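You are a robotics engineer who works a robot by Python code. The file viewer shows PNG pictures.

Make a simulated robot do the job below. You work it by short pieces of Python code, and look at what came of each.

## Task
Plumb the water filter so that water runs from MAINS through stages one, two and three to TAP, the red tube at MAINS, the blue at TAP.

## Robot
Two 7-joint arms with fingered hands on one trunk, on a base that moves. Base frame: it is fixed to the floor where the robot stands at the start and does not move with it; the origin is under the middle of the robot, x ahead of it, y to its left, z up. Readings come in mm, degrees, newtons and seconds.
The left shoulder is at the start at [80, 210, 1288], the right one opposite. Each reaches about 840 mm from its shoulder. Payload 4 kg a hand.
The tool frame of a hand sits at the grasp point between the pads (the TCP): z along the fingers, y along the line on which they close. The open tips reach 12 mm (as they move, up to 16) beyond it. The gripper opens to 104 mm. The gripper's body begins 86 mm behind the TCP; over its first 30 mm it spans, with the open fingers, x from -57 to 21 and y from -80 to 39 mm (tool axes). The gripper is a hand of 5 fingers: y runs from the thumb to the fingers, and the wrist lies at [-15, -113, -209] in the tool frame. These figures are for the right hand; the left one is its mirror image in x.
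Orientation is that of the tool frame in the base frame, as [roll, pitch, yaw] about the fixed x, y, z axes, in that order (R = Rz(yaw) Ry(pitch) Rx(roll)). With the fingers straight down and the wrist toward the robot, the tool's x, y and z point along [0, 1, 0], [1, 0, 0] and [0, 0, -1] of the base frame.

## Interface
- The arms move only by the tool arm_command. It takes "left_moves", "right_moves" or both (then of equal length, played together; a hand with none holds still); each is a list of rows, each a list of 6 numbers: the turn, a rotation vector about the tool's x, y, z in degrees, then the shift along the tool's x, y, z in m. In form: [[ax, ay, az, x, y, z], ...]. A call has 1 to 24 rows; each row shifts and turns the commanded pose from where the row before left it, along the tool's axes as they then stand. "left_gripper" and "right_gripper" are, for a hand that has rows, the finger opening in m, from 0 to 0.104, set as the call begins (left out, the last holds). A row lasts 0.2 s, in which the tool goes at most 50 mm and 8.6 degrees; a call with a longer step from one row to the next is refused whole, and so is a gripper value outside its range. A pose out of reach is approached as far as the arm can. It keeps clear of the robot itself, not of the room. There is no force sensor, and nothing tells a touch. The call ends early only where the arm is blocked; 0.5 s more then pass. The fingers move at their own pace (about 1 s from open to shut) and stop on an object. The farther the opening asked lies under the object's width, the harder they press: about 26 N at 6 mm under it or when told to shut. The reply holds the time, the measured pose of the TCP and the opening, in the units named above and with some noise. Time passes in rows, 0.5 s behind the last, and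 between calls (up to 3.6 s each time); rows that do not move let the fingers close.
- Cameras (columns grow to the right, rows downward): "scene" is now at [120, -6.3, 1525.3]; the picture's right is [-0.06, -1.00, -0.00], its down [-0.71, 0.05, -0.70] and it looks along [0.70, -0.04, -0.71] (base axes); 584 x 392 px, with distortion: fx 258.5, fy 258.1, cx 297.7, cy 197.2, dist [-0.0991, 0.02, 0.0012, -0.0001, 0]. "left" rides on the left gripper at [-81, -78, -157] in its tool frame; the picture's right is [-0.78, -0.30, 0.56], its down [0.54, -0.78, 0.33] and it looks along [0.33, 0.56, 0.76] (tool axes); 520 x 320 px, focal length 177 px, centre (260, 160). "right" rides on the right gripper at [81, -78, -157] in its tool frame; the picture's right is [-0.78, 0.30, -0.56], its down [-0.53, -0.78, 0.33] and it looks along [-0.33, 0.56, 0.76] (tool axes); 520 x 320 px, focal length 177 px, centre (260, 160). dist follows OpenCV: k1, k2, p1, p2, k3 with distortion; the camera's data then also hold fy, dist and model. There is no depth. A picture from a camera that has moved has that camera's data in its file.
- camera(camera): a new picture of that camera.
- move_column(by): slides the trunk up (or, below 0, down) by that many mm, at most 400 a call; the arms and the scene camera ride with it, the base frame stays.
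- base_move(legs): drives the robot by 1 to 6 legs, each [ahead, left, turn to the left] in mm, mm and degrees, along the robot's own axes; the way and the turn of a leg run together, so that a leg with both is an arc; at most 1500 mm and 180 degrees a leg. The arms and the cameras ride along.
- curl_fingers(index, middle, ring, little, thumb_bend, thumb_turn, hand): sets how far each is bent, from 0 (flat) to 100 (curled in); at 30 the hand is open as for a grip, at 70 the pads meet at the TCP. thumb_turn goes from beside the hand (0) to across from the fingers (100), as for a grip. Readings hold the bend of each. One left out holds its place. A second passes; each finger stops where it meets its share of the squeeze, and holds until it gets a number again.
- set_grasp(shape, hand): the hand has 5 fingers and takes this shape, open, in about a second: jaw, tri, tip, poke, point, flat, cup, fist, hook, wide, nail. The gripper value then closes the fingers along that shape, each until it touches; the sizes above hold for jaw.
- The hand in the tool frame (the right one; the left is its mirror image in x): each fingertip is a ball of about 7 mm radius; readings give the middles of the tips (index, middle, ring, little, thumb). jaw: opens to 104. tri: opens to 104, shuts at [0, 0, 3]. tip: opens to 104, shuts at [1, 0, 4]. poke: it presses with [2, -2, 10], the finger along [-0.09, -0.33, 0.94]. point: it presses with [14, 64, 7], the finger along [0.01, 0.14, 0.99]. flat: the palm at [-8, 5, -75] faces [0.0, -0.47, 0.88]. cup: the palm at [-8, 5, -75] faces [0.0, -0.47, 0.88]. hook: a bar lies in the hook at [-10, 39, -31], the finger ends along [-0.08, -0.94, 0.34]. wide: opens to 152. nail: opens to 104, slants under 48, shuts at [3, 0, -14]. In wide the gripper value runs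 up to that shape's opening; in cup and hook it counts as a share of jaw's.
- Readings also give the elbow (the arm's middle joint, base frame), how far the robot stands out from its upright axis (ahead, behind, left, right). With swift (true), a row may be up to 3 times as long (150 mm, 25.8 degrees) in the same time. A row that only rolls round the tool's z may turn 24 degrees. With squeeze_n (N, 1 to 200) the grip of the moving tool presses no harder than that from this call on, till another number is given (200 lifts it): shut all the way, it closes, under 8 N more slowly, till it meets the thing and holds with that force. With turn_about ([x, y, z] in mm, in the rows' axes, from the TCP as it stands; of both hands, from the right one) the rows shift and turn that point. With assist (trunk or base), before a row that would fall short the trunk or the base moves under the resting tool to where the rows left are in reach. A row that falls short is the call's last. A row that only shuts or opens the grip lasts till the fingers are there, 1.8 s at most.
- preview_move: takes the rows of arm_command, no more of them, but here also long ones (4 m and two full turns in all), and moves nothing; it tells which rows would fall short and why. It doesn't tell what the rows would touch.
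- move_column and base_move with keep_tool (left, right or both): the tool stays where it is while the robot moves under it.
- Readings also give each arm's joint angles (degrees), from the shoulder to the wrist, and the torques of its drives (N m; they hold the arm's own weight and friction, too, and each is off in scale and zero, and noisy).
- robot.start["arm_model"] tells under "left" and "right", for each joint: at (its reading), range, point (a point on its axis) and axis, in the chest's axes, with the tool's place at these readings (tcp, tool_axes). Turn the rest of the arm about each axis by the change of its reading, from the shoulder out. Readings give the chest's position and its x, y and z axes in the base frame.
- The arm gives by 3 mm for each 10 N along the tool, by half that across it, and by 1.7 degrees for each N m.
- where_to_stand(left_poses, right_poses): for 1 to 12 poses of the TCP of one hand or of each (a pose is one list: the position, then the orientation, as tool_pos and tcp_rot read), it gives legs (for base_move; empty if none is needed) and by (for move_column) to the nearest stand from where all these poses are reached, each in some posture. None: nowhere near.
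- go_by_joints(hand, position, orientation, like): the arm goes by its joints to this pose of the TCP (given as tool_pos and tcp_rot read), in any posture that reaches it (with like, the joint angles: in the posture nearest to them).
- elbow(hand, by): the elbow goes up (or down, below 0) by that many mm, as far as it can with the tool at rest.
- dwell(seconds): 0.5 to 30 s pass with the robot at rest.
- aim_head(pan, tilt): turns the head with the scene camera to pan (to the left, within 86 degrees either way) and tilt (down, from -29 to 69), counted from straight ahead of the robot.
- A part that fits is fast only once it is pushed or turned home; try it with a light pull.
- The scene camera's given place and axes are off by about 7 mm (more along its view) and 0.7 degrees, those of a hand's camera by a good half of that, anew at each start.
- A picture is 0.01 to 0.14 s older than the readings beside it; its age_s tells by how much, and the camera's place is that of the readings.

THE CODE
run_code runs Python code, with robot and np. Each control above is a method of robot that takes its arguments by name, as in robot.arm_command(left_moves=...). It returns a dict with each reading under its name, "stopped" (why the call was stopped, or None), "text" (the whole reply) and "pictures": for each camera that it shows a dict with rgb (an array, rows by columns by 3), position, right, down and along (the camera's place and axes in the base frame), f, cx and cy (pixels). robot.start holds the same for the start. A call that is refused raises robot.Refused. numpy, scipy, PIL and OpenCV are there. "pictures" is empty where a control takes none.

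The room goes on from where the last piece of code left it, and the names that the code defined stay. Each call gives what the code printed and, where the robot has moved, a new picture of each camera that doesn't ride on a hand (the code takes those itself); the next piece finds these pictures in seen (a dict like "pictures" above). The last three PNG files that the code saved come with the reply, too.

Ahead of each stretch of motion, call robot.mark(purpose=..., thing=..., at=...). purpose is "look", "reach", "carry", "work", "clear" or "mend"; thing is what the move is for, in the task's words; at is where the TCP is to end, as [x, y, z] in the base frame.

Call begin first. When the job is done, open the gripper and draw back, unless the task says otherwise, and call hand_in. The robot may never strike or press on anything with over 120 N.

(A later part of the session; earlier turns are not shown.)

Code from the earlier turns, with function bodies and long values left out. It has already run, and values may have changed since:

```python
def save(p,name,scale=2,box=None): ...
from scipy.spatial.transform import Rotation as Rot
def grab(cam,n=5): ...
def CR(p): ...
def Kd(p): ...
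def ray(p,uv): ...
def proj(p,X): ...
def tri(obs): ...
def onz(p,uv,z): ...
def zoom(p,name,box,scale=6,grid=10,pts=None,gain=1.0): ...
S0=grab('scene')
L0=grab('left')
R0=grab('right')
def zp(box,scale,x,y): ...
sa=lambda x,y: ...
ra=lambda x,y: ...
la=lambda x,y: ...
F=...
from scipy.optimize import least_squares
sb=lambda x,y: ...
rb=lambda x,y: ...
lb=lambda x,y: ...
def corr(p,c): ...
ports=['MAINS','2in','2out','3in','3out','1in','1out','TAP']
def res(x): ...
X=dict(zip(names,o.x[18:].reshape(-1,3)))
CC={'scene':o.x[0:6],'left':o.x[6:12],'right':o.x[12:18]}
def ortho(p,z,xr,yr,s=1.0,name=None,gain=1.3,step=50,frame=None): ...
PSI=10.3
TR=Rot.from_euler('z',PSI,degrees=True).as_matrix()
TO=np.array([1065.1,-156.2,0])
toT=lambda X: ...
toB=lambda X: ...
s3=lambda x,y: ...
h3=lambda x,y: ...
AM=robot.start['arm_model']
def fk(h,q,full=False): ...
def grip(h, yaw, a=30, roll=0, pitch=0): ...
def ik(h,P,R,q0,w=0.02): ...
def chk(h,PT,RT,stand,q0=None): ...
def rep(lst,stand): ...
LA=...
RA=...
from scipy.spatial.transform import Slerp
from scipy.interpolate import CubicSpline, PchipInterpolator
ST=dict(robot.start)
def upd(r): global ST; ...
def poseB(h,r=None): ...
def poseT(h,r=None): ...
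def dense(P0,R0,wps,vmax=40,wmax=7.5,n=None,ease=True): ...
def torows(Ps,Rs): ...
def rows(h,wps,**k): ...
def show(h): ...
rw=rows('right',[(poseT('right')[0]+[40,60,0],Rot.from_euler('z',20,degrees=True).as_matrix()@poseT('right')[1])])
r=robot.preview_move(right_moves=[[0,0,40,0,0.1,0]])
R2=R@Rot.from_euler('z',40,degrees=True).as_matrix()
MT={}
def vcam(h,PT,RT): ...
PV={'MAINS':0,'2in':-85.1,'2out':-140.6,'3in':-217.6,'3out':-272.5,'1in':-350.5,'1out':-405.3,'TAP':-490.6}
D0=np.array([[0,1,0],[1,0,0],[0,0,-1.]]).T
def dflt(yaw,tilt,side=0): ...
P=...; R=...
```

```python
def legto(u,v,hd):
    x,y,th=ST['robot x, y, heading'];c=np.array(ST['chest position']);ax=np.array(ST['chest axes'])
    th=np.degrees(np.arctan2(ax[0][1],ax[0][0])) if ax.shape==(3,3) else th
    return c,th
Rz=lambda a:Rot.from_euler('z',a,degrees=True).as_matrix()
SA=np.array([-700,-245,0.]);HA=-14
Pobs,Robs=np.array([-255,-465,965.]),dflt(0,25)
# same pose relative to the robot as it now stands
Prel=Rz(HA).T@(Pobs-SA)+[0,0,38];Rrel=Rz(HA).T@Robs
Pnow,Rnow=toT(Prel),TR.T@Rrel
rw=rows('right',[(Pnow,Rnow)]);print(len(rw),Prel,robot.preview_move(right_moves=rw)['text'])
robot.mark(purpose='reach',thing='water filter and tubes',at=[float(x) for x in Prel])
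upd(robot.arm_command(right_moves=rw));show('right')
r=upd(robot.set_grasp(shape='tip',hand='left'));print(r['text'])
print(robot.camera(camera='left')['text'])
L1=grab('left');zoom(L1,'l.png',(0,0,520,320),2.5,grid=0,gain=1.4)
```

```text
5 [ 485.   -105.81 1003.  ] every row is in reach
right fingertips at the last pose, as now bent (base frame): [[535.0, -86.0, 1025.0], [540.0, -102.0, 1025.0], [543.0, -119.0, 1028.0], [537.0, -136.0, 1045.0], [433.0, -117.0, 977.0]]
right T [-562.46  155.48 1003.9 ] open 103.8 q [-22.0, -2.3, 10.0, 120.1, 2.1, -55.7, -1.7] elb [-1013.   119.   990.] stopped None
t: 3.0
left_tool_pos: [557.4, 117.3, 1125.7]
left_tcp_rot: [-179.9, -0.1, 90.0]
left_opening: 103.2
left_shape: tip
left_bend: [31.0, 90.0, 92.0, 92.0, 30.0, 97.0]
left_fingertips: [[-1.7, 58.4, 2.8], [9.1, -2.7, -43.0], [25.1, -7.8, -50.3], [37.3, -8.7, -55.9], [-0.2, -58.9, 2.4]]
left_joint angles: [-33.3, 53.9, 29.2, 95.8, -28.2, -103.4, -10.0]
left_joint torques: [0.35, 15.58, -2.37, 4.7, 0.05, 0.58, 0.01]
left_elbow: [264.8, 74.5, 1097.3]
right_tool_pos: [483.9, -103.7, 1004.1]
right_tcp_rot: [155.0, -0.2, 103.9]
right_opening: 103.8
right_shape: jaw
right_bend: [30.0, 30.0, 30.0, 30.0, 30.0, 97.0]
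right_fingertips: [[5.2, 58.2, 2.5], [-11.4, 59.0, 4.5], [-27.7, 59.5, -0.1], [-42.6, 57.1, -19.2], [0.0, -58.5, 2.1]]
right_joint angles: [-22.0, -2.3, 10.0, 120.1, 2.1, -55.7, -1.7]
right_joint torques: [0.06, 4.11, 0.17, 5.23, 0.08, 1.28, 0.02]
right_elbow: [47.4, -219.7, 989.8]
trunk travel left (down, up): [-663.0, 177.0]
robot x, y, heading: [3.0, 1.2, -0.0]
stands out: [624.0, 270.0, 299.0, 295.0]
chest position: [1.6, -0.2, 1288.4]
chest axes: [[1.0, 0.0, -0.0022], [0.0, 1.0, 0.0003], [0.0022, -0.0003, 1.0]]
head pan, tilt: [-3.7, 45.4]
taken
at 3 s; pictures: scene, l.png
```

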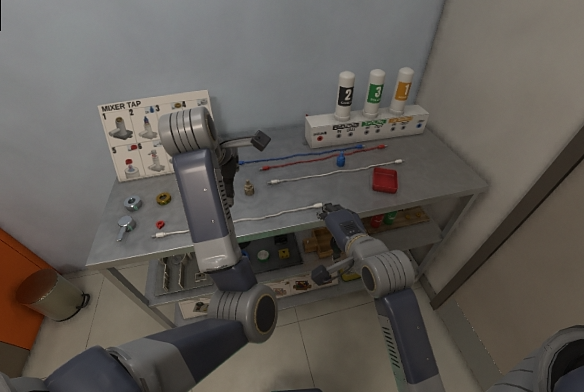

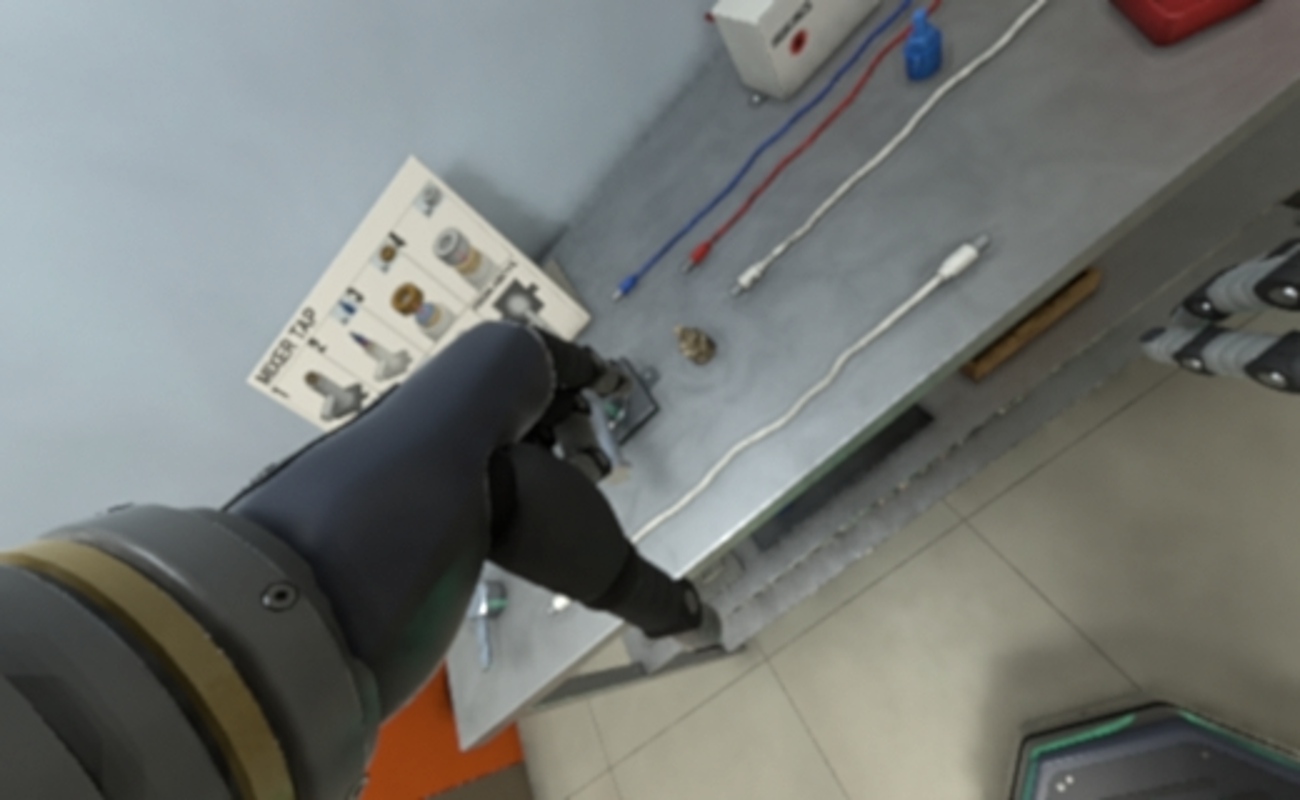

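```python
def leg(u,v,hd):
    c=np.array(ST['chest position']);th=ST['robot x, y, heading'][2];c[2]=0
    dth=hd+PSI-th;d=Rz(-th).T.T@(toB((u,v,0))-c)
    d=Rz(-dth/2)@d/np.sinc(np.radians(dth)/2/np.pi)
    return [float(d[0]),float(d[1]),float(dth)]
lg=leg(-704,-245,-14);print(lg)
robot.mark(purpose='reach',thing='water filter and tubes',at=[float(x) for x in toB((-135,-270,1126))])
r=upd(robot.base_move(legs=[lg]));print(r['stopped'],r['robot x, y, heading'],toT(r['chest position']))
S1=grab('scene');R1=grab('right');L1=grab('left')
if not r['stopped']:
    r=upd(robot.move_column(by=-38));print(r['text'])
show('left');show('right')
S2=grab('scene');R2=grab('right');L2=grab('left')
zoom(S2,'a.png',(0,0,584,392),2.5,grid=0,gain=1.3);zoom(L2,'l.png',(0,0,520,320),2.5,grid=0,gain=1.4);zoom(R2,'r.png',(0,0,520,320),2.5,grid=0,gain=1.4)
```

```text
[431.3919948220231, -509.3583421750127, -3.6999999999999993]
None [420.8, -526.0, -4.0] [-698.37 -247.82 1288.  ]
t: 8.3
left_tool_pos: [983.4, -443.5, 1087.5]
left_tcp_rot: [-179.9, 0.0, 86.2]
left_opening: 104.2
left_shape: tip
left_bend: [30.0, 93.0, 95.0, 96.0, 30.0, 97.0]
left_fingertips: [[-1.2, 58.2, 1.6], [9.6, -2.6, -46.8], [25.1, -7.4, -54.9], [35.4, -9.3, -62.0], [0.1, -60.3, 1.9]]
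left_joint angles: [-33.4, 53.8, 29.3, 95.8, -28.1, -103.2, -10.1]
left_joint torques: [-0.09, 14.94, -2.26, 5.05, 0.15, 0.61, 0.07]
left_elbow: [689.3, -468.6, 1056.2]
right_tool_pos: [895.0, -659.7, 965.9]
right_tcp_rot: [154.9, -0.1, 100.2]
right_opening: 103.8
right_shape: jaw
right_bend: [30.0, 30.0, 30.0, 30.0, 30.0, 97.0]
right_fingertips: [[5.2, 58.2, 2.5], [-11.4, 59.0, 4.5], [-27.7, 59.5, -0.1], [-42.6, 57.1, -19.2], [0.0, -58.5, 2.1]]
right_joint angles: [-21.5, -2.4, 9.5, 120.0, 2.2, -55.5, -1.8]
right_joint torques: [-0.08, 3.85, 0.2, 5.02, 0.09, 1.35, 0.02]
right_elbow: [453.5, -746.6, 952.4]
trunk travel left (down, up): [-625.0, 215.0]
robot x, y, heading: [420.8, -526.0, -4.0]
stands out: [625.0, 270.0, 299.0, 294.0]
chest position: [420.4, -524.4, 1250.8]
chest axes: [[0.9979, -0.0655, -0.0019], [0.0655, 0.9979, 0.0003], [0.0019, -0.0005, 1.0]]
head pan, tilt: [-3.7, 45.4]
left T [-131.75 -268.06 1087.5 ] open 104.2 q [-33.4, 53.8, 29.3, 95.8, -28.1, -103.2, -10.1] elb [-426. -240. 1056.] stopped None
right T [-257.39 -464.97  965.9 ] open 103.8 q [-21.5, -2.4, 9.5, 120.0, 2.2, -55.5, -1.8] elb [-707. -472.  952.] stopped None
at 8 s; pictures: scene, a.png, l.png, r.png
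```

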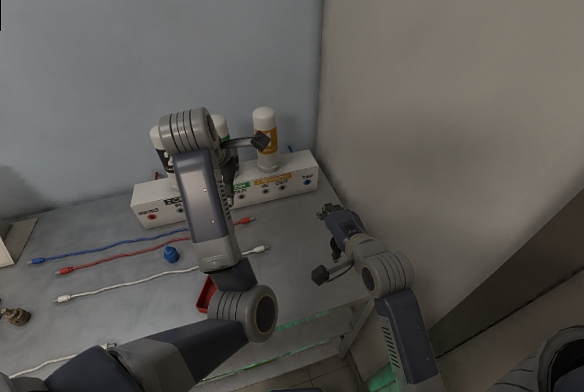

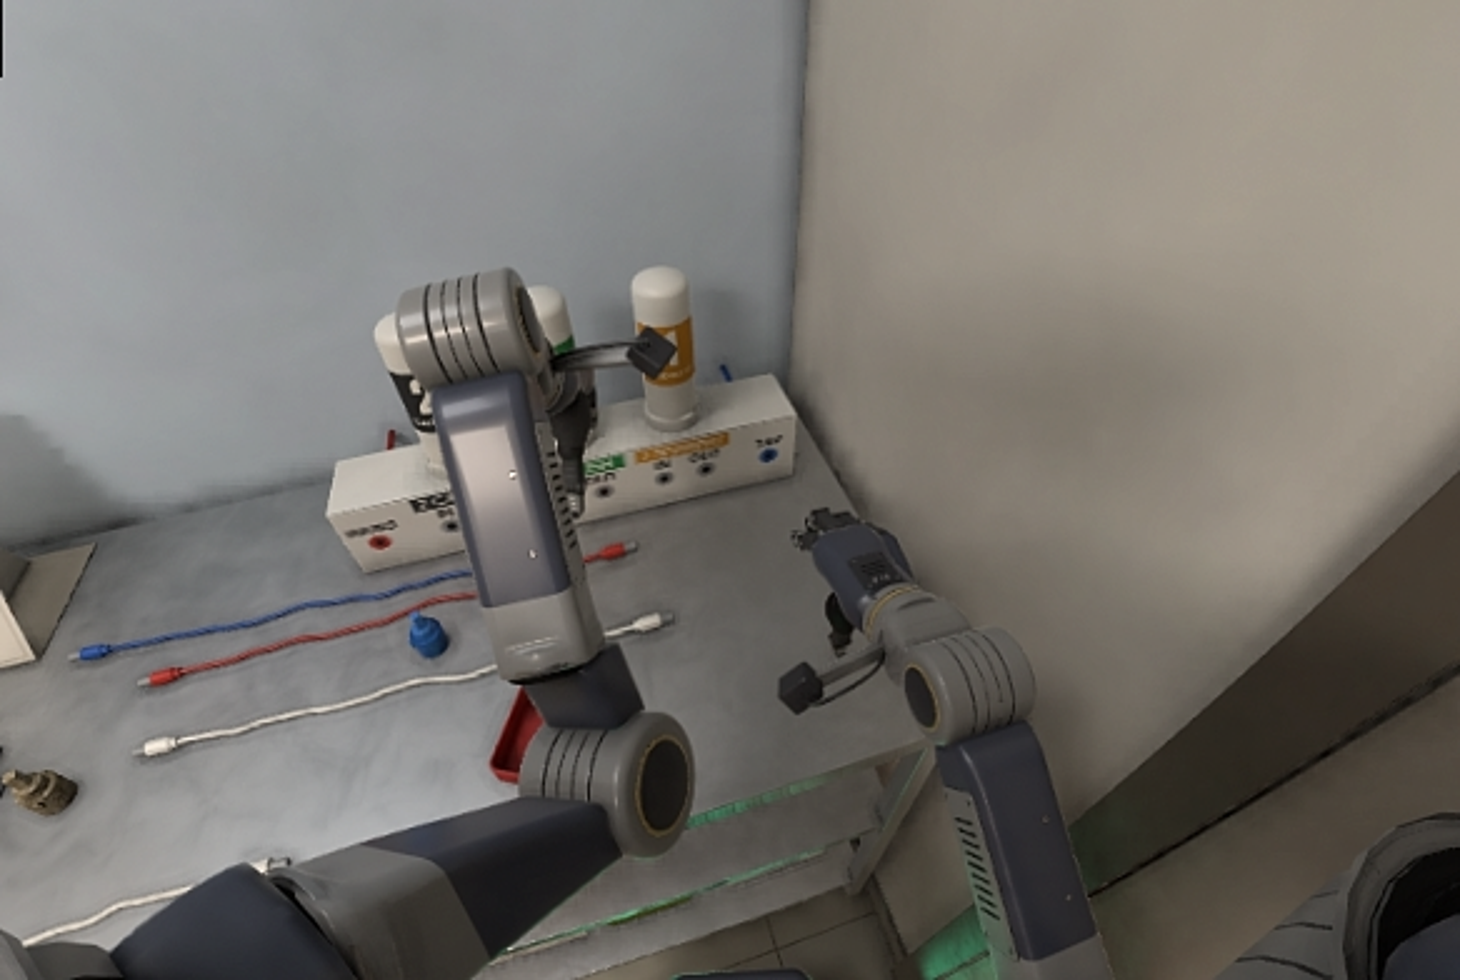

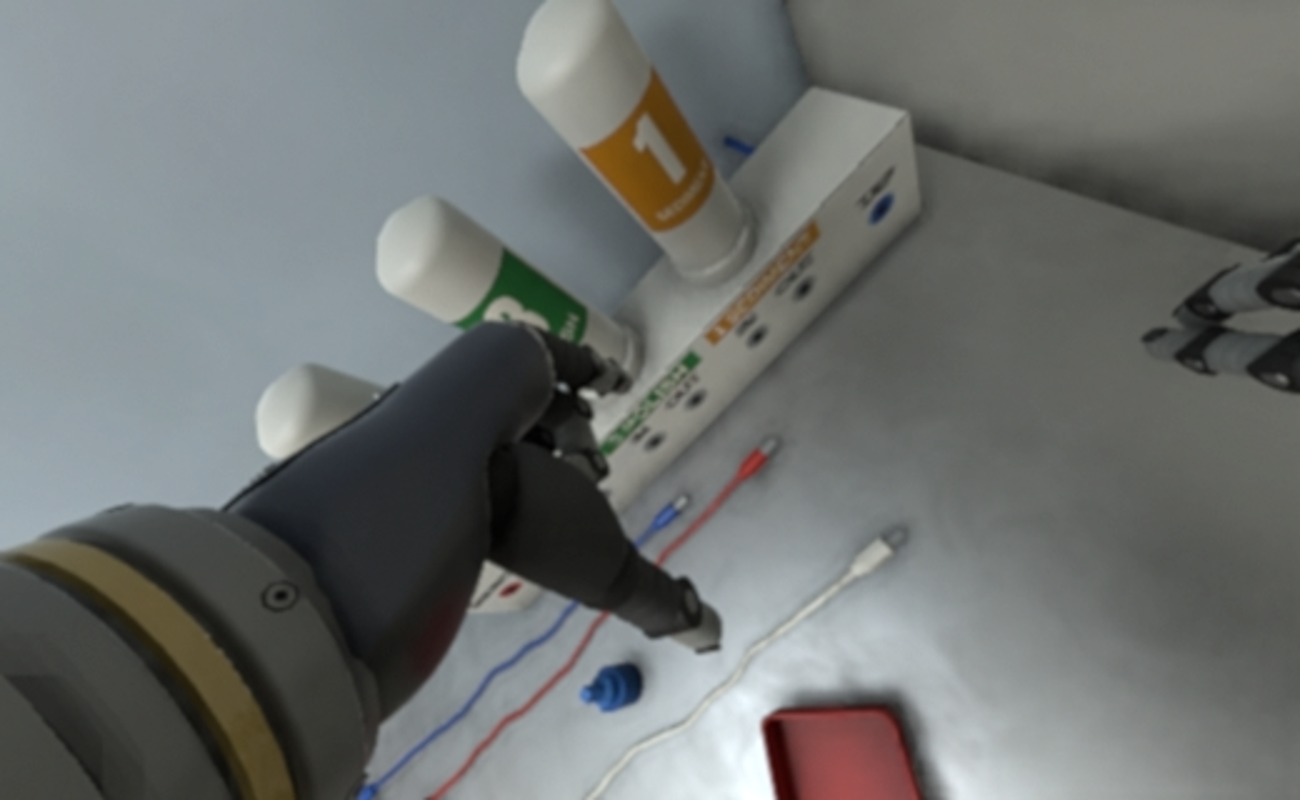

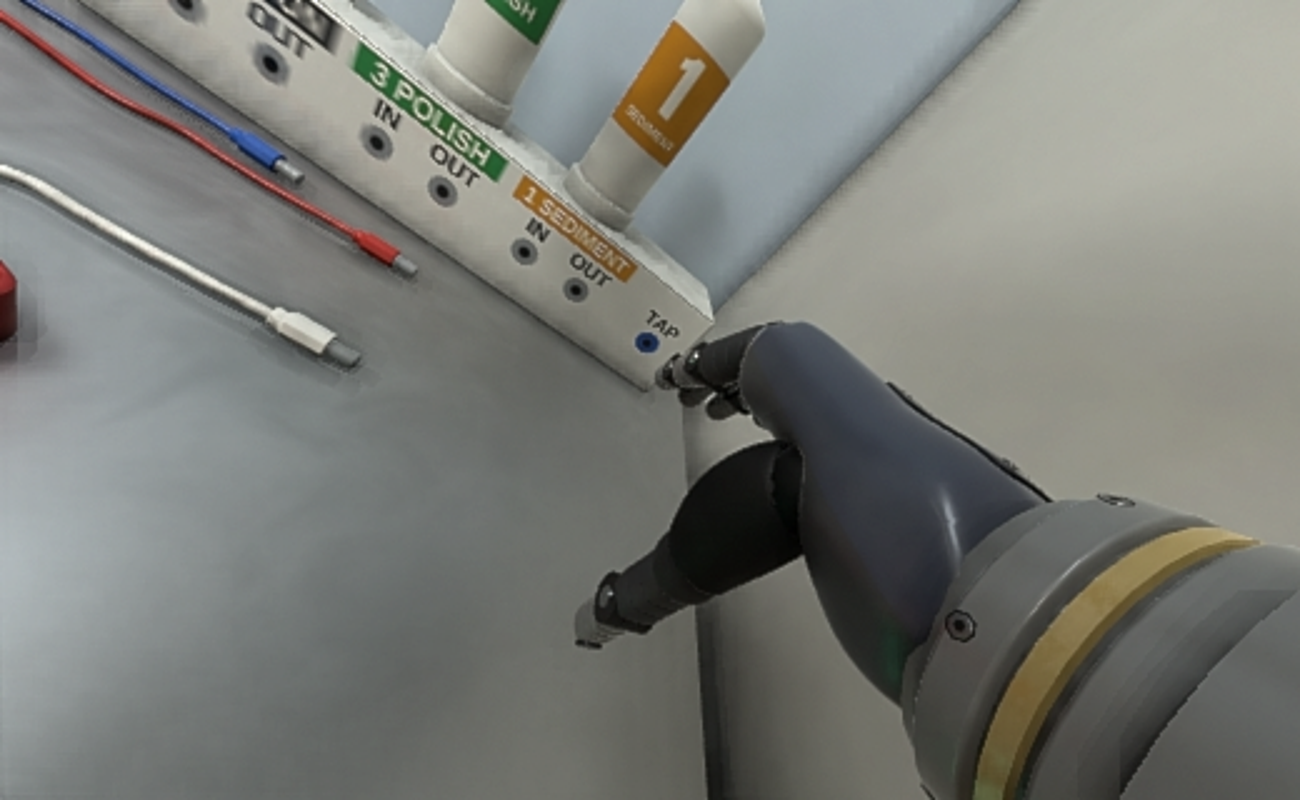

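```python
zoom(R2,'r.png',(85,40,200,155),10,gain=1.3)
zoom(L2,'l.png',(245,155,375,245),10,gain=1.3)
zoom(S2,'a.png',(220,160,330,265),10,gain=1.3)
```

```text
at 8 s; pictures: r.png, l.png, a.png
```

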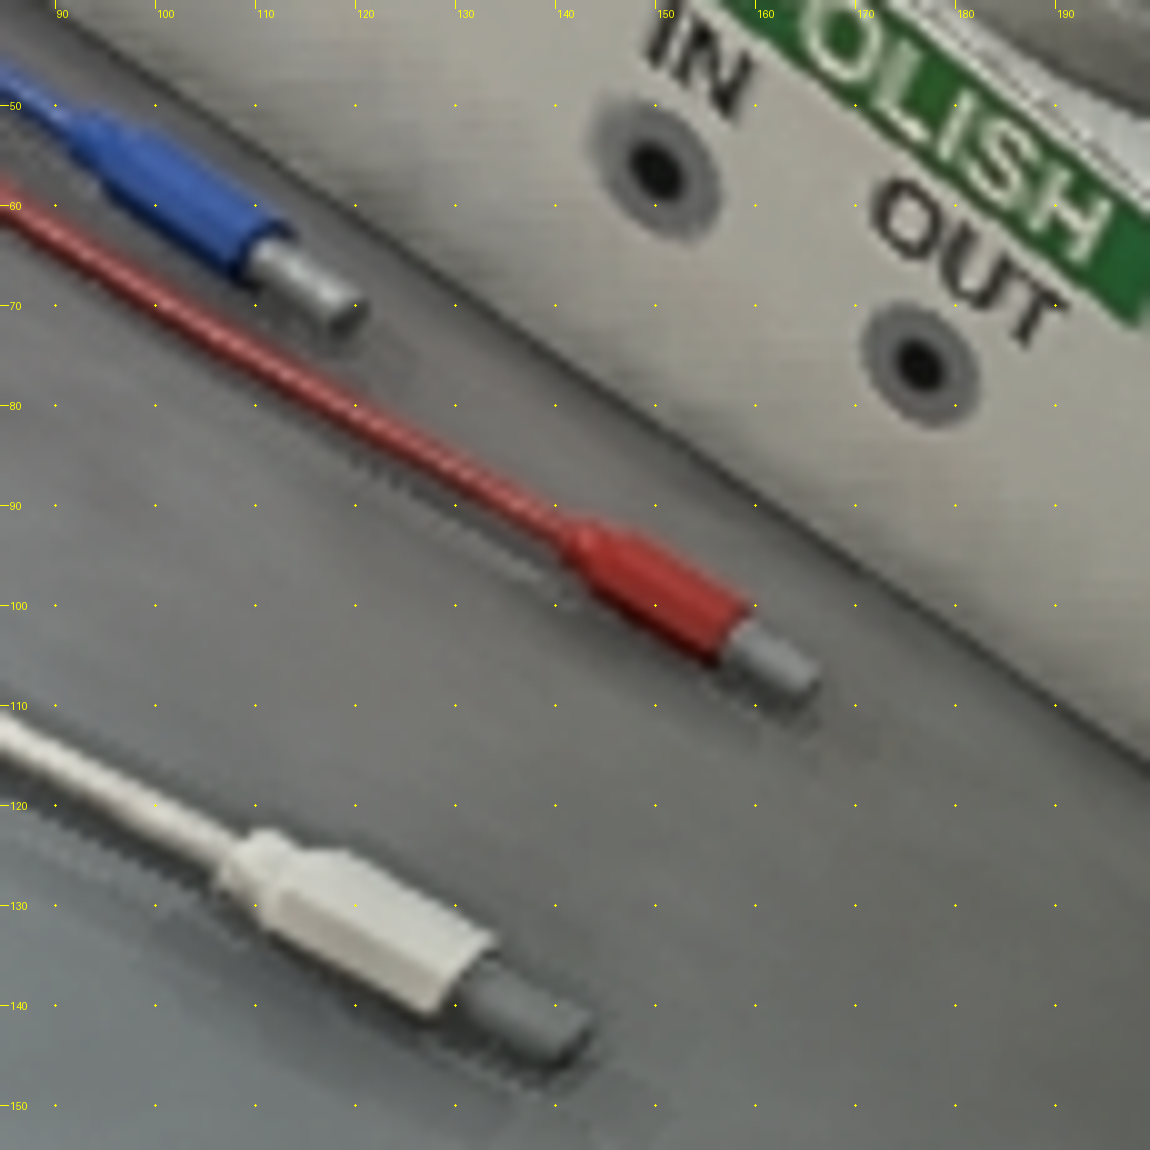

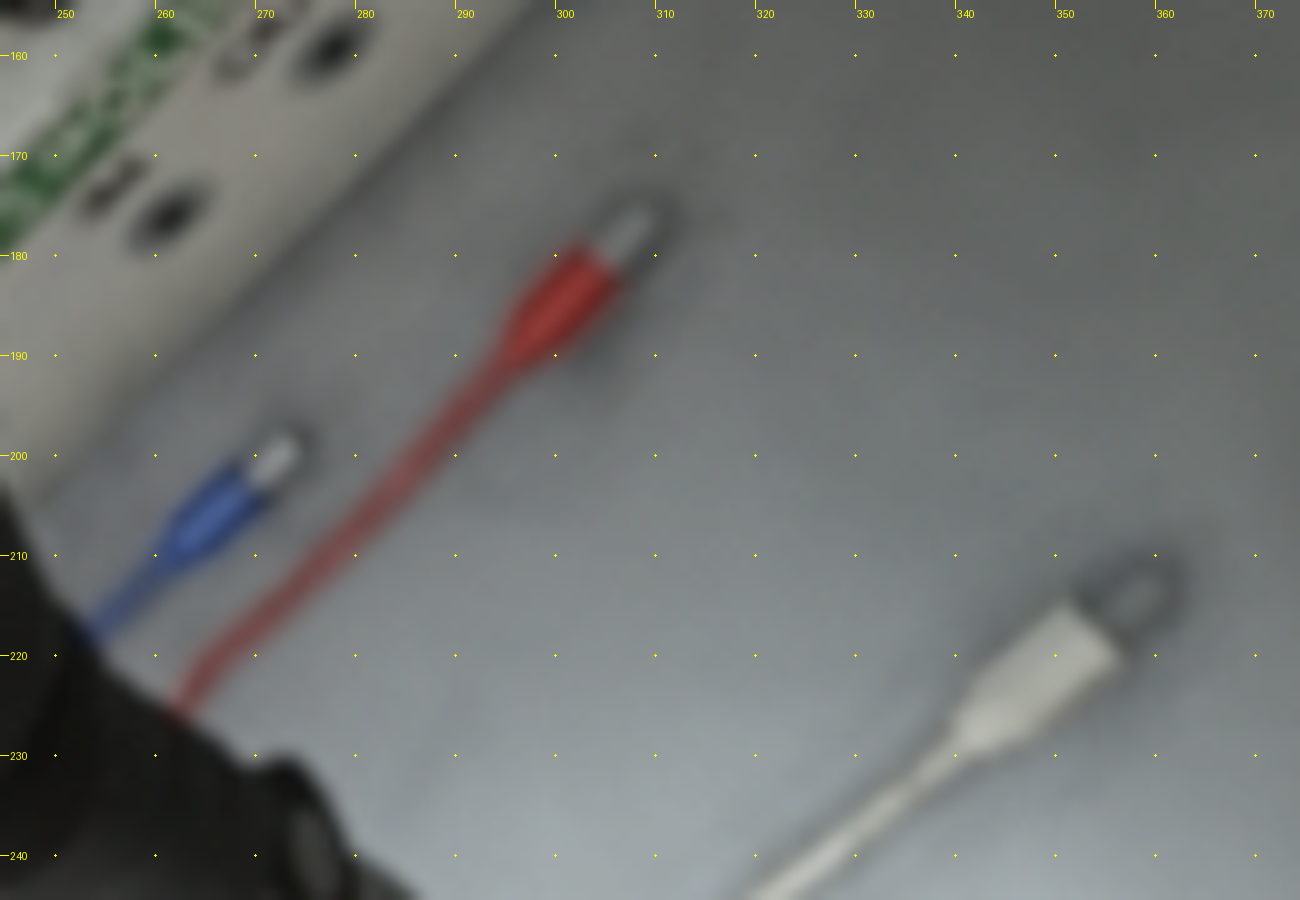

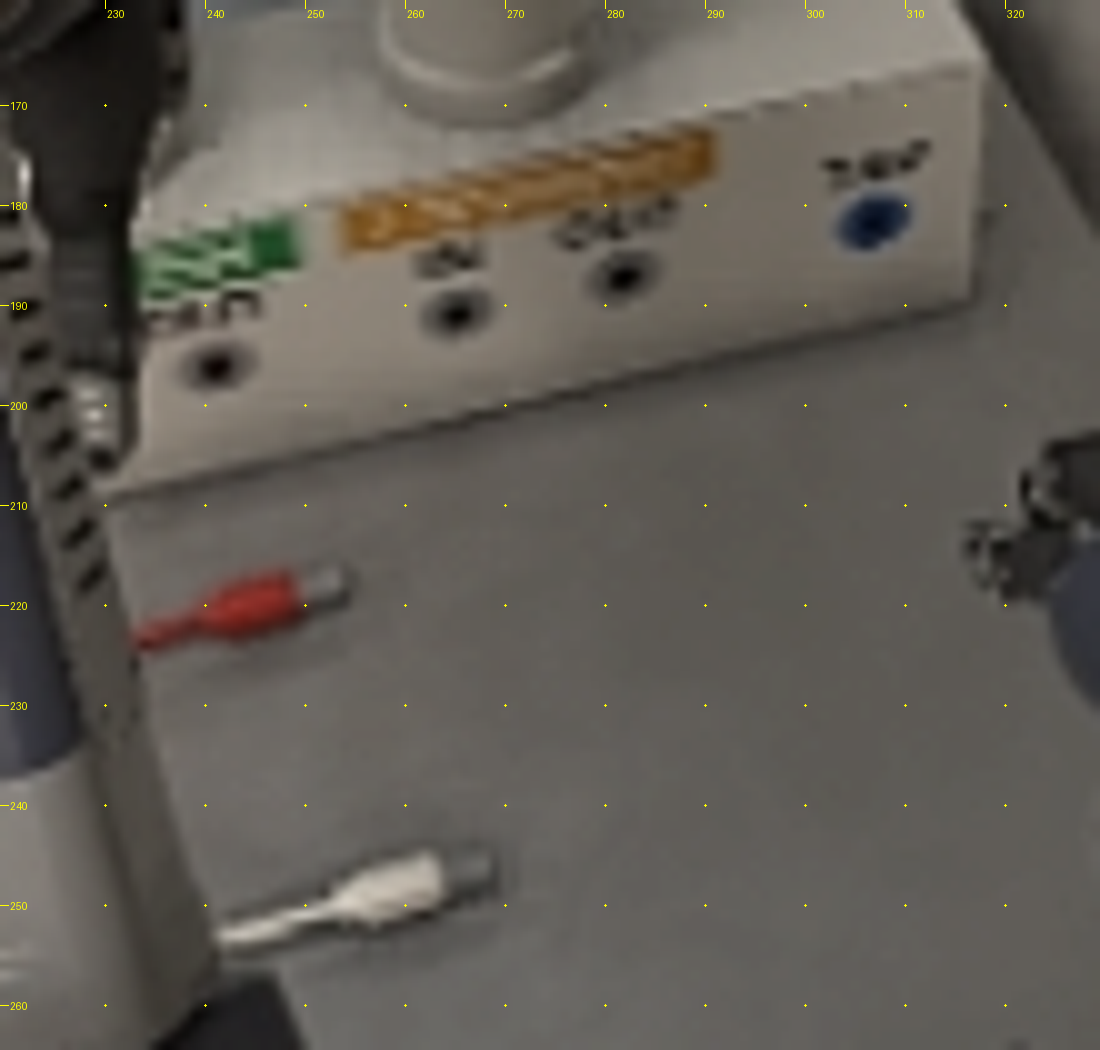

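```python
print([robot.camera(camera='left')['pictures']['left']['position'] for _ in range(3)])
V={}
def addv(n,p,cam,stand): p['cam']=cam;p['stand']=stand;p['obs']=p.get('obs',{});V[n]=p
for n,p,c,s in[('S0',S0,'scene',0),('L0',L0,'left',0),('R0',R0,'right',0),('S1',S1,'scene',1),('L1',L1,'left',1),('R1',R1,'right',1),('S2',S2,'scene',1),('L2',L2,'left',1),('R2',R2,'right',1)]: addv(n,p,c,s)
FACE=np.array([0,0,0,912.4]) # du,dv,yaw,z
def portT(k,du=0): return Rz(FACE[2])@np.array([du,PV[k],0])+[FACE[0],FACE[1],FACE[3]]
def cam(p): return p.get('fit') or corr(p,CC[p['cam']])
def findport(p,k,guess=None,rad=13.0):
    c=cam(p);X=portT(k)
    uv=proj(c,toB(X));J=np.array([proj(c,toB(X+[0,1,0]))-uv,proj(c,toB(X+[0,0,1]))-uv]).T
    if guess is not None: uv=np.array(guess,float)
    H,W=p['rgb'].shape[:2]
    g=p['rgb'].astype(float);g=g[...,1] if k=='MAINS' else (g[...,0] if k=='TAP' else g.mean(2))
    if not(6<uv[0]<W-6 and 6<uv[1]<H-6): return None
    Cv=J@J.T
    from scipy.special import erf
    for it in range(3):
        x0,y0=int(round(uv[0])),int(round(uv[1]));n=int(np.sqrt(np.linalg.eigvalsh(Cv)[1])*rad+3)
        yy,xx=np.mgrid[max(0,y0-n):min(H,y0+n+1),max(0,x0-n):min(W,x0+n+1)]
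        d=np.stack([xx-uv[0],yy-uv[1]],-1);Ci=np.linalg.inv(Cv*rad**2+np.eye(2)*1.5**2)
        m=np.einsum('...i,ij,...j',d,Ci,d)<1
        xs,ys,I=xx[m],yy[m],g[yy,xx][m]
        th=np.linspace(0,2*np.pi,24,endpoint=False)
        def disk(r):
            rr=np.sqrt((np.arange(6)+.5)/6)*r
            return (J@np.array([np.outer(rr,np.cos(th)).ravel(),np.outer(rr,np.sin(th)).ravel()])).T,np.pi*r*r*abs(np.linalg.det(J))
        D=[disk(4.8),disk(11.)]
        def f(x):
            cols=[np.ones(len(I))]
            for pts,ar in D:
                dd=(xs[:,None]-x[0]-pts[:,0])**2+(ys[:,None]-x[1]-pts[:,1])**2
                cols.append(np.exp(-dd/2/x[2]**2).mean(1)*ar/(2*np.pi*x[2]**2))
            A=np.array(cols).T;co=np.linalg.lstsq(A,I,rcond=None)[0];return A@co-I
        o=least_squares(f,[uv[0],uv[1],0.9],bounds=([-1e3,-1e3,.55],[1e3,1e3,2.5]),loss='soft_l1',f_scale=6)
        uv=o.x[:2]
    return uv,np.sqrt(np.mean(o.fun**2))/I.std()
vis={'S0':ports,'R0':ports,'L0':['MAINS'],'S1':['MAINS','3out','1in','1out','TAP'],'S2':['MAINS','3out','1in','1out','TAP'],
'L1':['MAINS','3in','3out','1in','1out','TAP'],'L2':['MAINS','3in','3out','1in','1out','TAP'],'R1':ports[2:],'R2':ports[2:]}
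for n,ks in vis.items():
    for k in ks:
        r=findport(V[n],k)
        if r is None: continue
        print(n,k,r[0],r[0]-proj(cam(V[n]),toB(portT(k))),round(r[1],2))
        if r[1]<0.4: V[n]['obs'][k]=(r[0],0.15)
```

```text
[array([ 899.1, -520. , 1243.5]), array([ 899.1, -520. , 1243.5]), array([ 899.1, -520. , 1243.5])]
S0 MAINS [319.45 138.06] [-0.1   0.17] 0.18
S0 2in [338.23 135.57] [0.07 0.19] 0.11
S0 2out [350.   133.95] [0.01 0.14] 0.19
S0 3in [366.13 131.9 ] [0.15 0.15] 0.18
S0 3out [377.21 130.5 ] [0.15 0.16] 0.12
S0 1in [392.47 128.56] [0.12 0.13] 0.17
S0 1out [402.91 127.22] [0.12 0.06] 0.15
S0 TAP [418.63 125.23] [ 0.13 -0.03] 0.2
R0 MAINS [280.98  26.22] [-0.18  0.07] 0.22
R0 2in [297.79  41.87] [0.06 0.26] 0.21
R0 2out [307.59  51.04] [-0.03  0.19] 0.17
R0 3in [320.41  62.91] [0.1  0.21] 0.22
R0 3out [328.78  70.75] [0.08 0.23] 0.2
R0 1in [339.81  80.99] [0.03 0.13] 0.2
R0 1out [347.05  87.75] [0.02 0.12] 0.25
R0 TAP [357.53  97.48] [0.01 0.05] 0.19
L0 MAINS [318.87  16.78] [-0.06 -0.14] 0.19
S1 MAINS [156.04 224.07] [ 2.42 -1.61] 0.27
S1 3out [242.89 204.12] [ 2.56 -1.82] 0.22
S1 1in [266.25 198.78] [ 2.3  -1.82] 0.2
S1 1out [282.44 195.1 ] [ 2.32 -1.83] 0.17
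S1 TAP [306.6  189.58] [ 2.09 -1.86] 0.28
S2 MAINS [151.56 216.52] [ 2.62 -1.41] 0.28
S2 3out [241.22 196.27] [ 2.68 -1.67] 0.17
S2 1in [265.36 190.92] [ 2.43 -1.64] 0.22
S2 1out [281.98 187.26] [ 2.38 -1.65] 0.21
S2 TAP [306.9  181.73] [ 2.16 -1.68] 0.25
L1 MAINS [207.79 236.17] [-5.35 -2.24] 0.42
L1 3in [263.23 187.37] [-4.84  3.59] 0.77
L1 3out [284.97 164.4 ] [ 1.37 -3.93] 0.13
L1 1in [308.25 141.04] [ 1.25 -4.01] 0.17
L1 1out [325.69 123.39] [ 1.22 -4.28] 0.16
L1 TAP [354.61  94.11] [ 1.07 -4.65] 0.25
L2 MAINS [203.83 235.38] [ 2.25 -2.33] 0.19
L2 3in [261.49 176.27] [ 2.25 -3.09] 0.14
L2 3out [277.97 159.41] [ 2.32 -3.34] 0.13
L2 1in [302.64 134.05] [ 2.15 -3.56] 0.17
L2 1out [321.18 115.  ] [ 2.08 -3.77] 0.13
L2 TAP [352.15  83.11] [ 1.94 -4.19] 0.27
R1 2out [102.7   43.67] [5.04 2.94] 0.23
R1 3in [143.63  72.32] [4.75 2.65] 0.23
R1 3out [169.23  90.19] [4.46 2.34] 0.25
R1 1in [201.19 112.54] [3.73 1.73] 0.27
R1 1out [221.41 126.69] [3.43 1.48] 0.24
R1 TAP [249.41 146.28] [2.86 1.  ] 0.29
R2 2out [107.84  25.24] [5.18 3.09] 0.23
R2 3in [150.27  56.68] [4.94 2.99] 0.26
R2 3out [176.57  76.12] [4.57 2.71] 0.27
R2 1in [209.29 100.39] [3.76 2.2 ] 0.26
R2 1out [229.89 115.61] [3.41 1.93] 0.24
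R2 TAP [258.3  136.58] [2.75 1.41] 0.27
at 8 s; pictures: none, as the robot has not moved
```

```python
for k,o in F.items():
    if k in ports or k.startswith('box'): continue
    for p,uv in o: p['obs'][k]=(np.array(uv),0.6)
r2=lambda x,y:zp((85,40),10,x,y); l2=lambda x,y:zp((245,155),10,x,y); s2=lambda x,y:zp((220,160),10,x,y)
def ob(n,k,uv,s=.5): V[n]['obs'][k]=(np.array(uv,float),s)
ob('R2','blueR',r2(192,205));ob('R2','redR',r2(668,595));ob('R2','w1R',r2(385,930))
ob('L2','blueR',l2(212,515));ob('L2','redR',l2(562,305));ob('L2','w1R',l2(1047,665))
ob('S2','redR',s2(253,603));ob('S2','w1R',s2(398,887))
ob('R2','w1Rf',r2(462,972));ob('L2','w1Rf',l2(1092,630));ob('S2','w1Rf',s2(443,877))
PTS={k:toT(X[k]) for k in X if k not in ports and not k.startswith('box')};PTS['w1Rf']=np.array([-179,-304,871.])
STAND={0:np.zeros(6),1:np.zeros(6)}
TR0,TO0=TR.copy(),TO.copy()
FS={'scene':0.,'left':0.,'right':0.}
def fastproj(p,pos,R,Xs,fs=0):
    Xc=(Xs-pos)@R.T;K,d=Kd(p);x=Xc[:,0]/Xc[:,2];y=Xc[:,1]/Xc[:,2];r2=x*x+y*y;g=1+d[0]*r2+d[1]*r2*r2
    return np.stack([(x*g+2*d[2]*x*y+d[3]*(r2+2*x*x))*K[0,0]*(1+fs)+K[0,2],(y*g+d[2]*(r2+2*y*y)+2*d[3]*x*y)*K[1,1]*(1+fs)+K[1,2]],1)
rv=lambda a:Rot.from_rotvec(np.radians(a)).as_matrix()
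FLAT=['blueR','redR','w1R','w2R','w1L','redL','w2Rtip','w1Ltip','w1Rf']
def BA(cur,verbose=True):
    global TR,TO,PSI,ZPL
    vn=[n for n in V if V[n]['obs']];cnt={}
    for n in vn:
        for k in V[n]['obs']: cnt[k]=cnt.get(k,0)+1
    pk=[k for k in PTS if cnt.get(k,0)>0];sk=sorted(STAND);cs=['scene','left','right']
    for n in vn: V[n].setdefault('e',np.zeros(6));V[n]['R']=CR(V[n])
    x0=np.r_[np.concatenate([CC[c] for c in cs]),[FS[c] for c in cs],np.concatenate([STAND[s] for s in sk]),[PV[k] for k in ports[1:]],FACE[3],np.concatenate([V[n]['e'] for n in vn]),np.concatenate([PTS[k] for k in pk])]
    def un(x):
        i=0;C=dict(zip(cs,x[:18].reshape(3,6)));fs=dict(zip(cs,x[18:21]));i=21
        S=dict(zip(sk,x[i:i+6*len(sk)].reshape(-1,6)));i+=6*len(sk)
        pv=dict(zip(ports,np.r_[0,x[i:i+7]]));z=x[i+7];i+=8
        E=dict(zip(vn,x[i:i+6*len(vn)].reshape(-1,6)));i+=6*len(vn)
        P=dict(zip(pk,x[i:].reshape(-1,3)));return C,fs,S,pv,z,E,P
    def frame(s): return TR0@rv(s[:3]),TO0+s[3:]+np.array([0,0,900])-TR0@rv(s[:3])@np.array([0,0,900])
    def res(x,det=False):
        C,fs,S,pv,z,E,P=un(x);P=dict(P);P.update({k:np.array([0,pv[k],z]) for k in ports});r=[];D={}
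        FR={s:frame(S[s]) for s in sk}
        for n in vn:
            p=V[n];c=C[p['cam']]+E[n];R=p['R'];pos=p['position']+R.T@c[3:];R2_=(R.T@rv(c[:3])).T
            Rs,Os=FR[p['stand']];ks=list(p['obs']);Xs=np.array([P[k] for k in ks])@Rs.T+Os
            e=fastproj(p,pos,R2_,Xs,fs[p['cam']])-np.array([p['obs'][k][0] for k in ks]);D[n]=dict(zip(ks,np.round(e,2)))
            r.append((e/np.array([p['obs'][k][1] for k in ks])[:,None]).ravel());r.append(E[n]/np.array([.06]*3+[.3]*3))
        if det: return D
        r.append(C['scene']/np.array([.5]*3+[4,4,7]))
        for c in cs[1:]: r.append(C[c]/np.array([.35]*3+[2.5,2.5,4]))
        r.append(np.array([fs[c] for c in cs])/.003)
        for s in sk: r.append(S[s]/np.array([.04,.04,1,20,20,.3]))
        zs=np.array([P[k][2] for k in FLAT if k in P]);r.append((zs-zs.mean())/.5)
        return np.concatenate(r)
    o=least_squares(res,x0,loss='soft_l1',f_scale=2,x_scale='jac',max_nfev=25)
    C,fs,S,pv,z,E,P=un(o.x);CC.update(C);FS.update(fs);STAND.update(S);PV.update(pv);FACE[3]=z;PTS.update(P)
    TR,TO=frame(S[cur]);PSI=np.degrees(np.arctan2(TR[1,0],TR[0,0]));ZPL=np.mean([P[k][2] for k in FLAT if k in P])
    for n in vn:
        V[n]['e']=E[n];V[n].pop('fit',None);q=corr(V[n],C[V[n]['cam']]+E[n]);q['f']=q['f']*(1+fs[q['cam']])
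        if 'fy' in q:q['fy']*=(1+fs[q['cam']])
        Rs,Os=frame(S[q['stand']]);M=TR@Rs.T
        q['position']=M@(q['position']-Os)+TO
        for k in('right','down','along'): q[k]=M@q[k]
        V[n]['fit']=q
    cov=np.linalg.pinv(o.jac.T@o.jac);sd=un(np.sqrt(np.diag(cov)))
    if verbose:
        print('cost',round(o.cost,1),'n',len(o.fun));[print(c,C[c],'+-',sd[0][c],round(fs[c],4)) for c in cs];print('stand',S[cur],'+-',sd[2][cur]);print('ports',np.array([pv[k] for k in ports]),'z %.2f +- %.2f'%(z,sd[4]),'plug z %.2f'%ZPL)
    return res(o.x,True)
def cam(p):
    if 'fit' in p: return p['fit']
    q=corr(p,CC[p['cam']]);q['f']=q['f']*(1+FS[q['cam']])
    if 'fy' in q:q['fy']*=(1+FS[q['cam']])
    return q
D=BA(1)
for n in D: print(n,D[n])
for k in PTS: print(k,PTS[k])
```

```text
cost 15.9 n 266
scene [-0.22 -0.37 -0.1   2.04  2.95 -5.75] +- [0.22 0.17 0.15 2.4  3.07 4.3 ] -0.0006
left [-0.28  0.09  0.21  0.38 -1.85  1.43] +- [0.19 0.22 0.16 1.99 1.97 2.28] -0.0002
right [-0.    0.36 -0.06 -1.32 -0.69 -2.08] +- [0.2  0.13 0.13 1.95 1.91 2.3 ] -0.0019
stand [-0.    0.    0.37  4.56 -2.61 -0.01] +- [0.04 0.04 0.2  3.26 3.65 0.3 ]
ports [   0.    -86.69 -142.17 -220.83 -276.64 -355.25 -410.88 -497.2 ] z 909.08 +- 2.94 plug z 868.08
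S0 {'MAINS': array([0.06, 0.04]), '2in': array([ 0.04, -0.03]), '2out': array([-0.03,  0.03]), '3in': array([-0.02, -0.03]), '3out': array([ 0.03, -0.06]), '1in': array([-0.02, -0.05]), '1out': array([-0.,  0.]), 'TAP': array([-0.04,  0.07]), 'blueR': array([0.36, 0.16]), 'redR': array([ 0.09, -0.  ]), 'w1R': array([-0.12,  0.02]), 'w2R': array([0.27, 0.34]), 'w2Rtip': array([-0.01,  0.05]), 'w1L': array([-0.41,  0.1 ]), 'w1Ltip': array([0.2 , 0.01]), 'redL': array([ 0.07, -0.03]), 'brasstop': array([-0.22, -0.08]), 'screw': array([-0.64, -0.56])}
L0 {'MAINS': array([0.01, 0.04]), 'w2R': array([-0.29,  0.12]), 'w2Rtip': array([-0.01, -0.25]), 'w1L': array([ 0.08, -0.29]), 'w1Ltip': array([-0.12,  0.32]), 'redL': array([-0.03,  0.05]), 'brasstop': array([ 0.18, -0.04]), 'screw': array([ 0.5 , -0.45])}
R0 {'MAINS': array([0.04, 0.02]), '2in': array([-0.02, -0.03]), '2out': array([-0.03, -0.08]), '3in': array([-0.02,  0.  ]), '3out': array([0.03, 0.  ]), '1in': array([0.01, 0.03]), '1out': array([0.03, 0.02]), 'TAP': array([0.  , 0.04]), 'blueR': array([ 0.01, -0.29]), 'redR': array([ 0.12, -0.13]), 'w1R': array([-0.2 , -0.04]), 'w2R': array([0.25, 0.07]), 'w2Rtip': array([-0.31,  0.1 ]), 'w1L': array([-0.09,  0.16]), 'w1Ltip': array([ 0.24, -0.09]), 'screw': array([-0.78,  0.21])}
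S1 {'MAINS': array([0.02, 0.01]), '3out': array([-0.02, -0.  ]), '1in': array([0.03, 0.  ]), '1out': array([-0.04, -0.  ]), 'TAP': array([0.01, 0.02])}
L1 {'3out': array([0.08, 0.1 ]), '1in': array([ 0.01, -0.02]), '1out': array([ 0.01, -0.  ]), 'TAP': array([0.02, 0.03])}
R1 {'2out': array([-0.03, -0.07]), '3in': array([ 0.03, -0.03]), '3out': array([0.01, 0.01]), '1in': array([0.02, 0.05]), '1out': array([-0.  ,  0.03]), 'TAP': array([-0.  ,  0.05])}
S2 {'MAINS': array([-0.03, -0.03]), '3out': array([-0.01,  0.02]), '1in': array([ 0.  , -0.01]), '1out': array([-0.  , -0.02]), 'TAP': array([0.02, 0.01]), 'redR': array([0.27, 0.14]), 'w1R': array([ 0.49, -0.  ]), 'w1Rf': array([-0.33,  0.09])}
L2 {'MAINS': array([-0.01,  0.05]), '3in': array([-0.01, -0.04]), '3out': array([-0.05, -0.05]), '1in': array([-0.06, -0.01]), '1out': array([-0.  , -0.06]), 'TAP': array([0.01, 0.03]), 'blueR': array([ 0.22, -0.15]), 'redR': array([ 0.1 , -0.35]), 'w1R': array([-0.12,  0.11]), 'w1Rf': array([-0.02, -0.08])}
R2 {'2out': array([0.03, 0.13]), '3in': array([-0.02,  0.01]), '3out': array([-0.02,  0.01]), '1in': array([-0.  , -0.07]), '1out': array([-0.01, -0.07]), 'TAP': array([ 0.02, -0.01]), 'blueR': array([-0.03, -0.27]), 'redR': array([-0.26, -0.26]), 'w1R': array([-0.  , -0.04]), 'w1Rf': array([0.03, 0.18])}
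blueR [ -42.11 -173.06  867.98]
redR [ -64.78 -271.74  868.02]
w1R [-180.58 -293.91  868.1 ]
w2R [-340.09  109.2   868.13]
w2Rtip [-340.08   81.6   868.1 ]
w1L [-181.75  237.01  868.11]
w1Ltip [-182.07  262.77  868.08]
redL [-92.14 255.2  868.08]
brasstop [-205.11  334.98  917.75]
screw [ 48.94  53.18 861.72]
w1Rf [-180.81 -304.55  868.17]
at 8 s; pictures: none, as the robot has not moved
```

```python
def cmdpose(h):
    r=robot.preview_move(**{h+'_moves':[[0,0,0,0,0,0]]})
    k=[k for k in r if k.startswith(h+' fingertips')][0]
    P,R=poseB(h);tips=np.array(ST[h+'_fingertips'])
    return np.mean(np.array(r[k])-tips@R.T,0)-P
print(cmdpose('left'),cmdpose('right'))
G={'left':np.array([-0.5,0,3.2]),'right':np.array([0.5,0,3.2])}
def tcp(h,Pg,R): return np.array(Pg,float)-R@G[h]
def gpt(h): P,R=poseT(h);return P+R@G[h]
def mark(purpose,thing,PT): robot.mark(purpose=purpose,thing=thing,at=[round(float(x),1) for x in toB(PT)])
def go(h,wps,purpose,thing,g=None,sq=None,prev=True,**k):
    # waypoints: (pinch point in the table frame, orientation[, mm per row])
    w=[(tcp(h,x[0],x[1]),)+tuple(x[1:]) for x in wps]
    rw=rows(h,w,**k);assert len(rw)<=48
    if prev and len(rw)<=24:
        t=robot.preview_move(**{h+'_moves':rw})['text']
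        if not t.startswith('every row'): print(t);raise Exception('not in reach')
    mark(purpose,thing,w[-1][0])
    for i in range(0,len(rw),24):
        a={h+'_moves':rw[i:i+24]}
        if g is not None and i==0:a[h+'_gripper']=g/1000
        if sq is not None:a['squeeze_n']=sq
        r=upd(robot.arm_command(**a))
        if r['stopped']: print('STOPPED',r['stopped']);break
    P,R=poseT(h)
    print(len(rw),'rows; pinch',gpt(h),'err',P-w[-1][0],'rot err',np.degrees(Rot.from_matrix(R@w[-1][1].T).as_rotvec()),'open',ST[h+'_opening'],'q',ST[h+'_joint angles'],'elb',np.round(toT(ST[h+'_elbow'])))
    return r
CUR=1
def shot(n,c,k=4):
    p=grab(c,k);addv(n,p,c,CUR);p['st']=dict(ST);return p
Rg=grip('left',-91)
go('left',[((-180.6,-292,915),Rg)],'reach','white tube',g=34,vmax=30,wmax=6)
print(ST['left_fingertips'],cmdpose('left'))
L3=shot('L3','left');R3=shot('R3','right');S3=shot('S3','scene')
zoom(L3,'l.png',(130,20,390,260),5,gain=1.3,pts=proj(cam(L3),toB([PTS['w1R'],PTS['w1Rf']]+[portT(k) for k in ports])))
zoom(R3,'r.png',(0,0,260,200),5,gain=1.3)
```

```text
[-1.9   1.05  0.45] [-0.51 -0.28  0.21]
7 rows; pinch [-182.26 -291.08  913.68] err [-1.65  0.91 -1.31] rot err [0.2  0.17 0.03] open 28.0 q [-52.2, 17.2, 53.3, 102.6, 4.4, -70.3, 18.7] elb [-560. -131.  961.]
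[[-1.0, 9.9, 1.1], [8.9, -3.5, -49.7], [25.0, -7.0, -57.0], [36.9, -8.3, -62.6], [-2.0, -13.8, 0.0]] [-0.49  0.48  1.73]
at 10 s; pictures: scene, l.png, r.png
```

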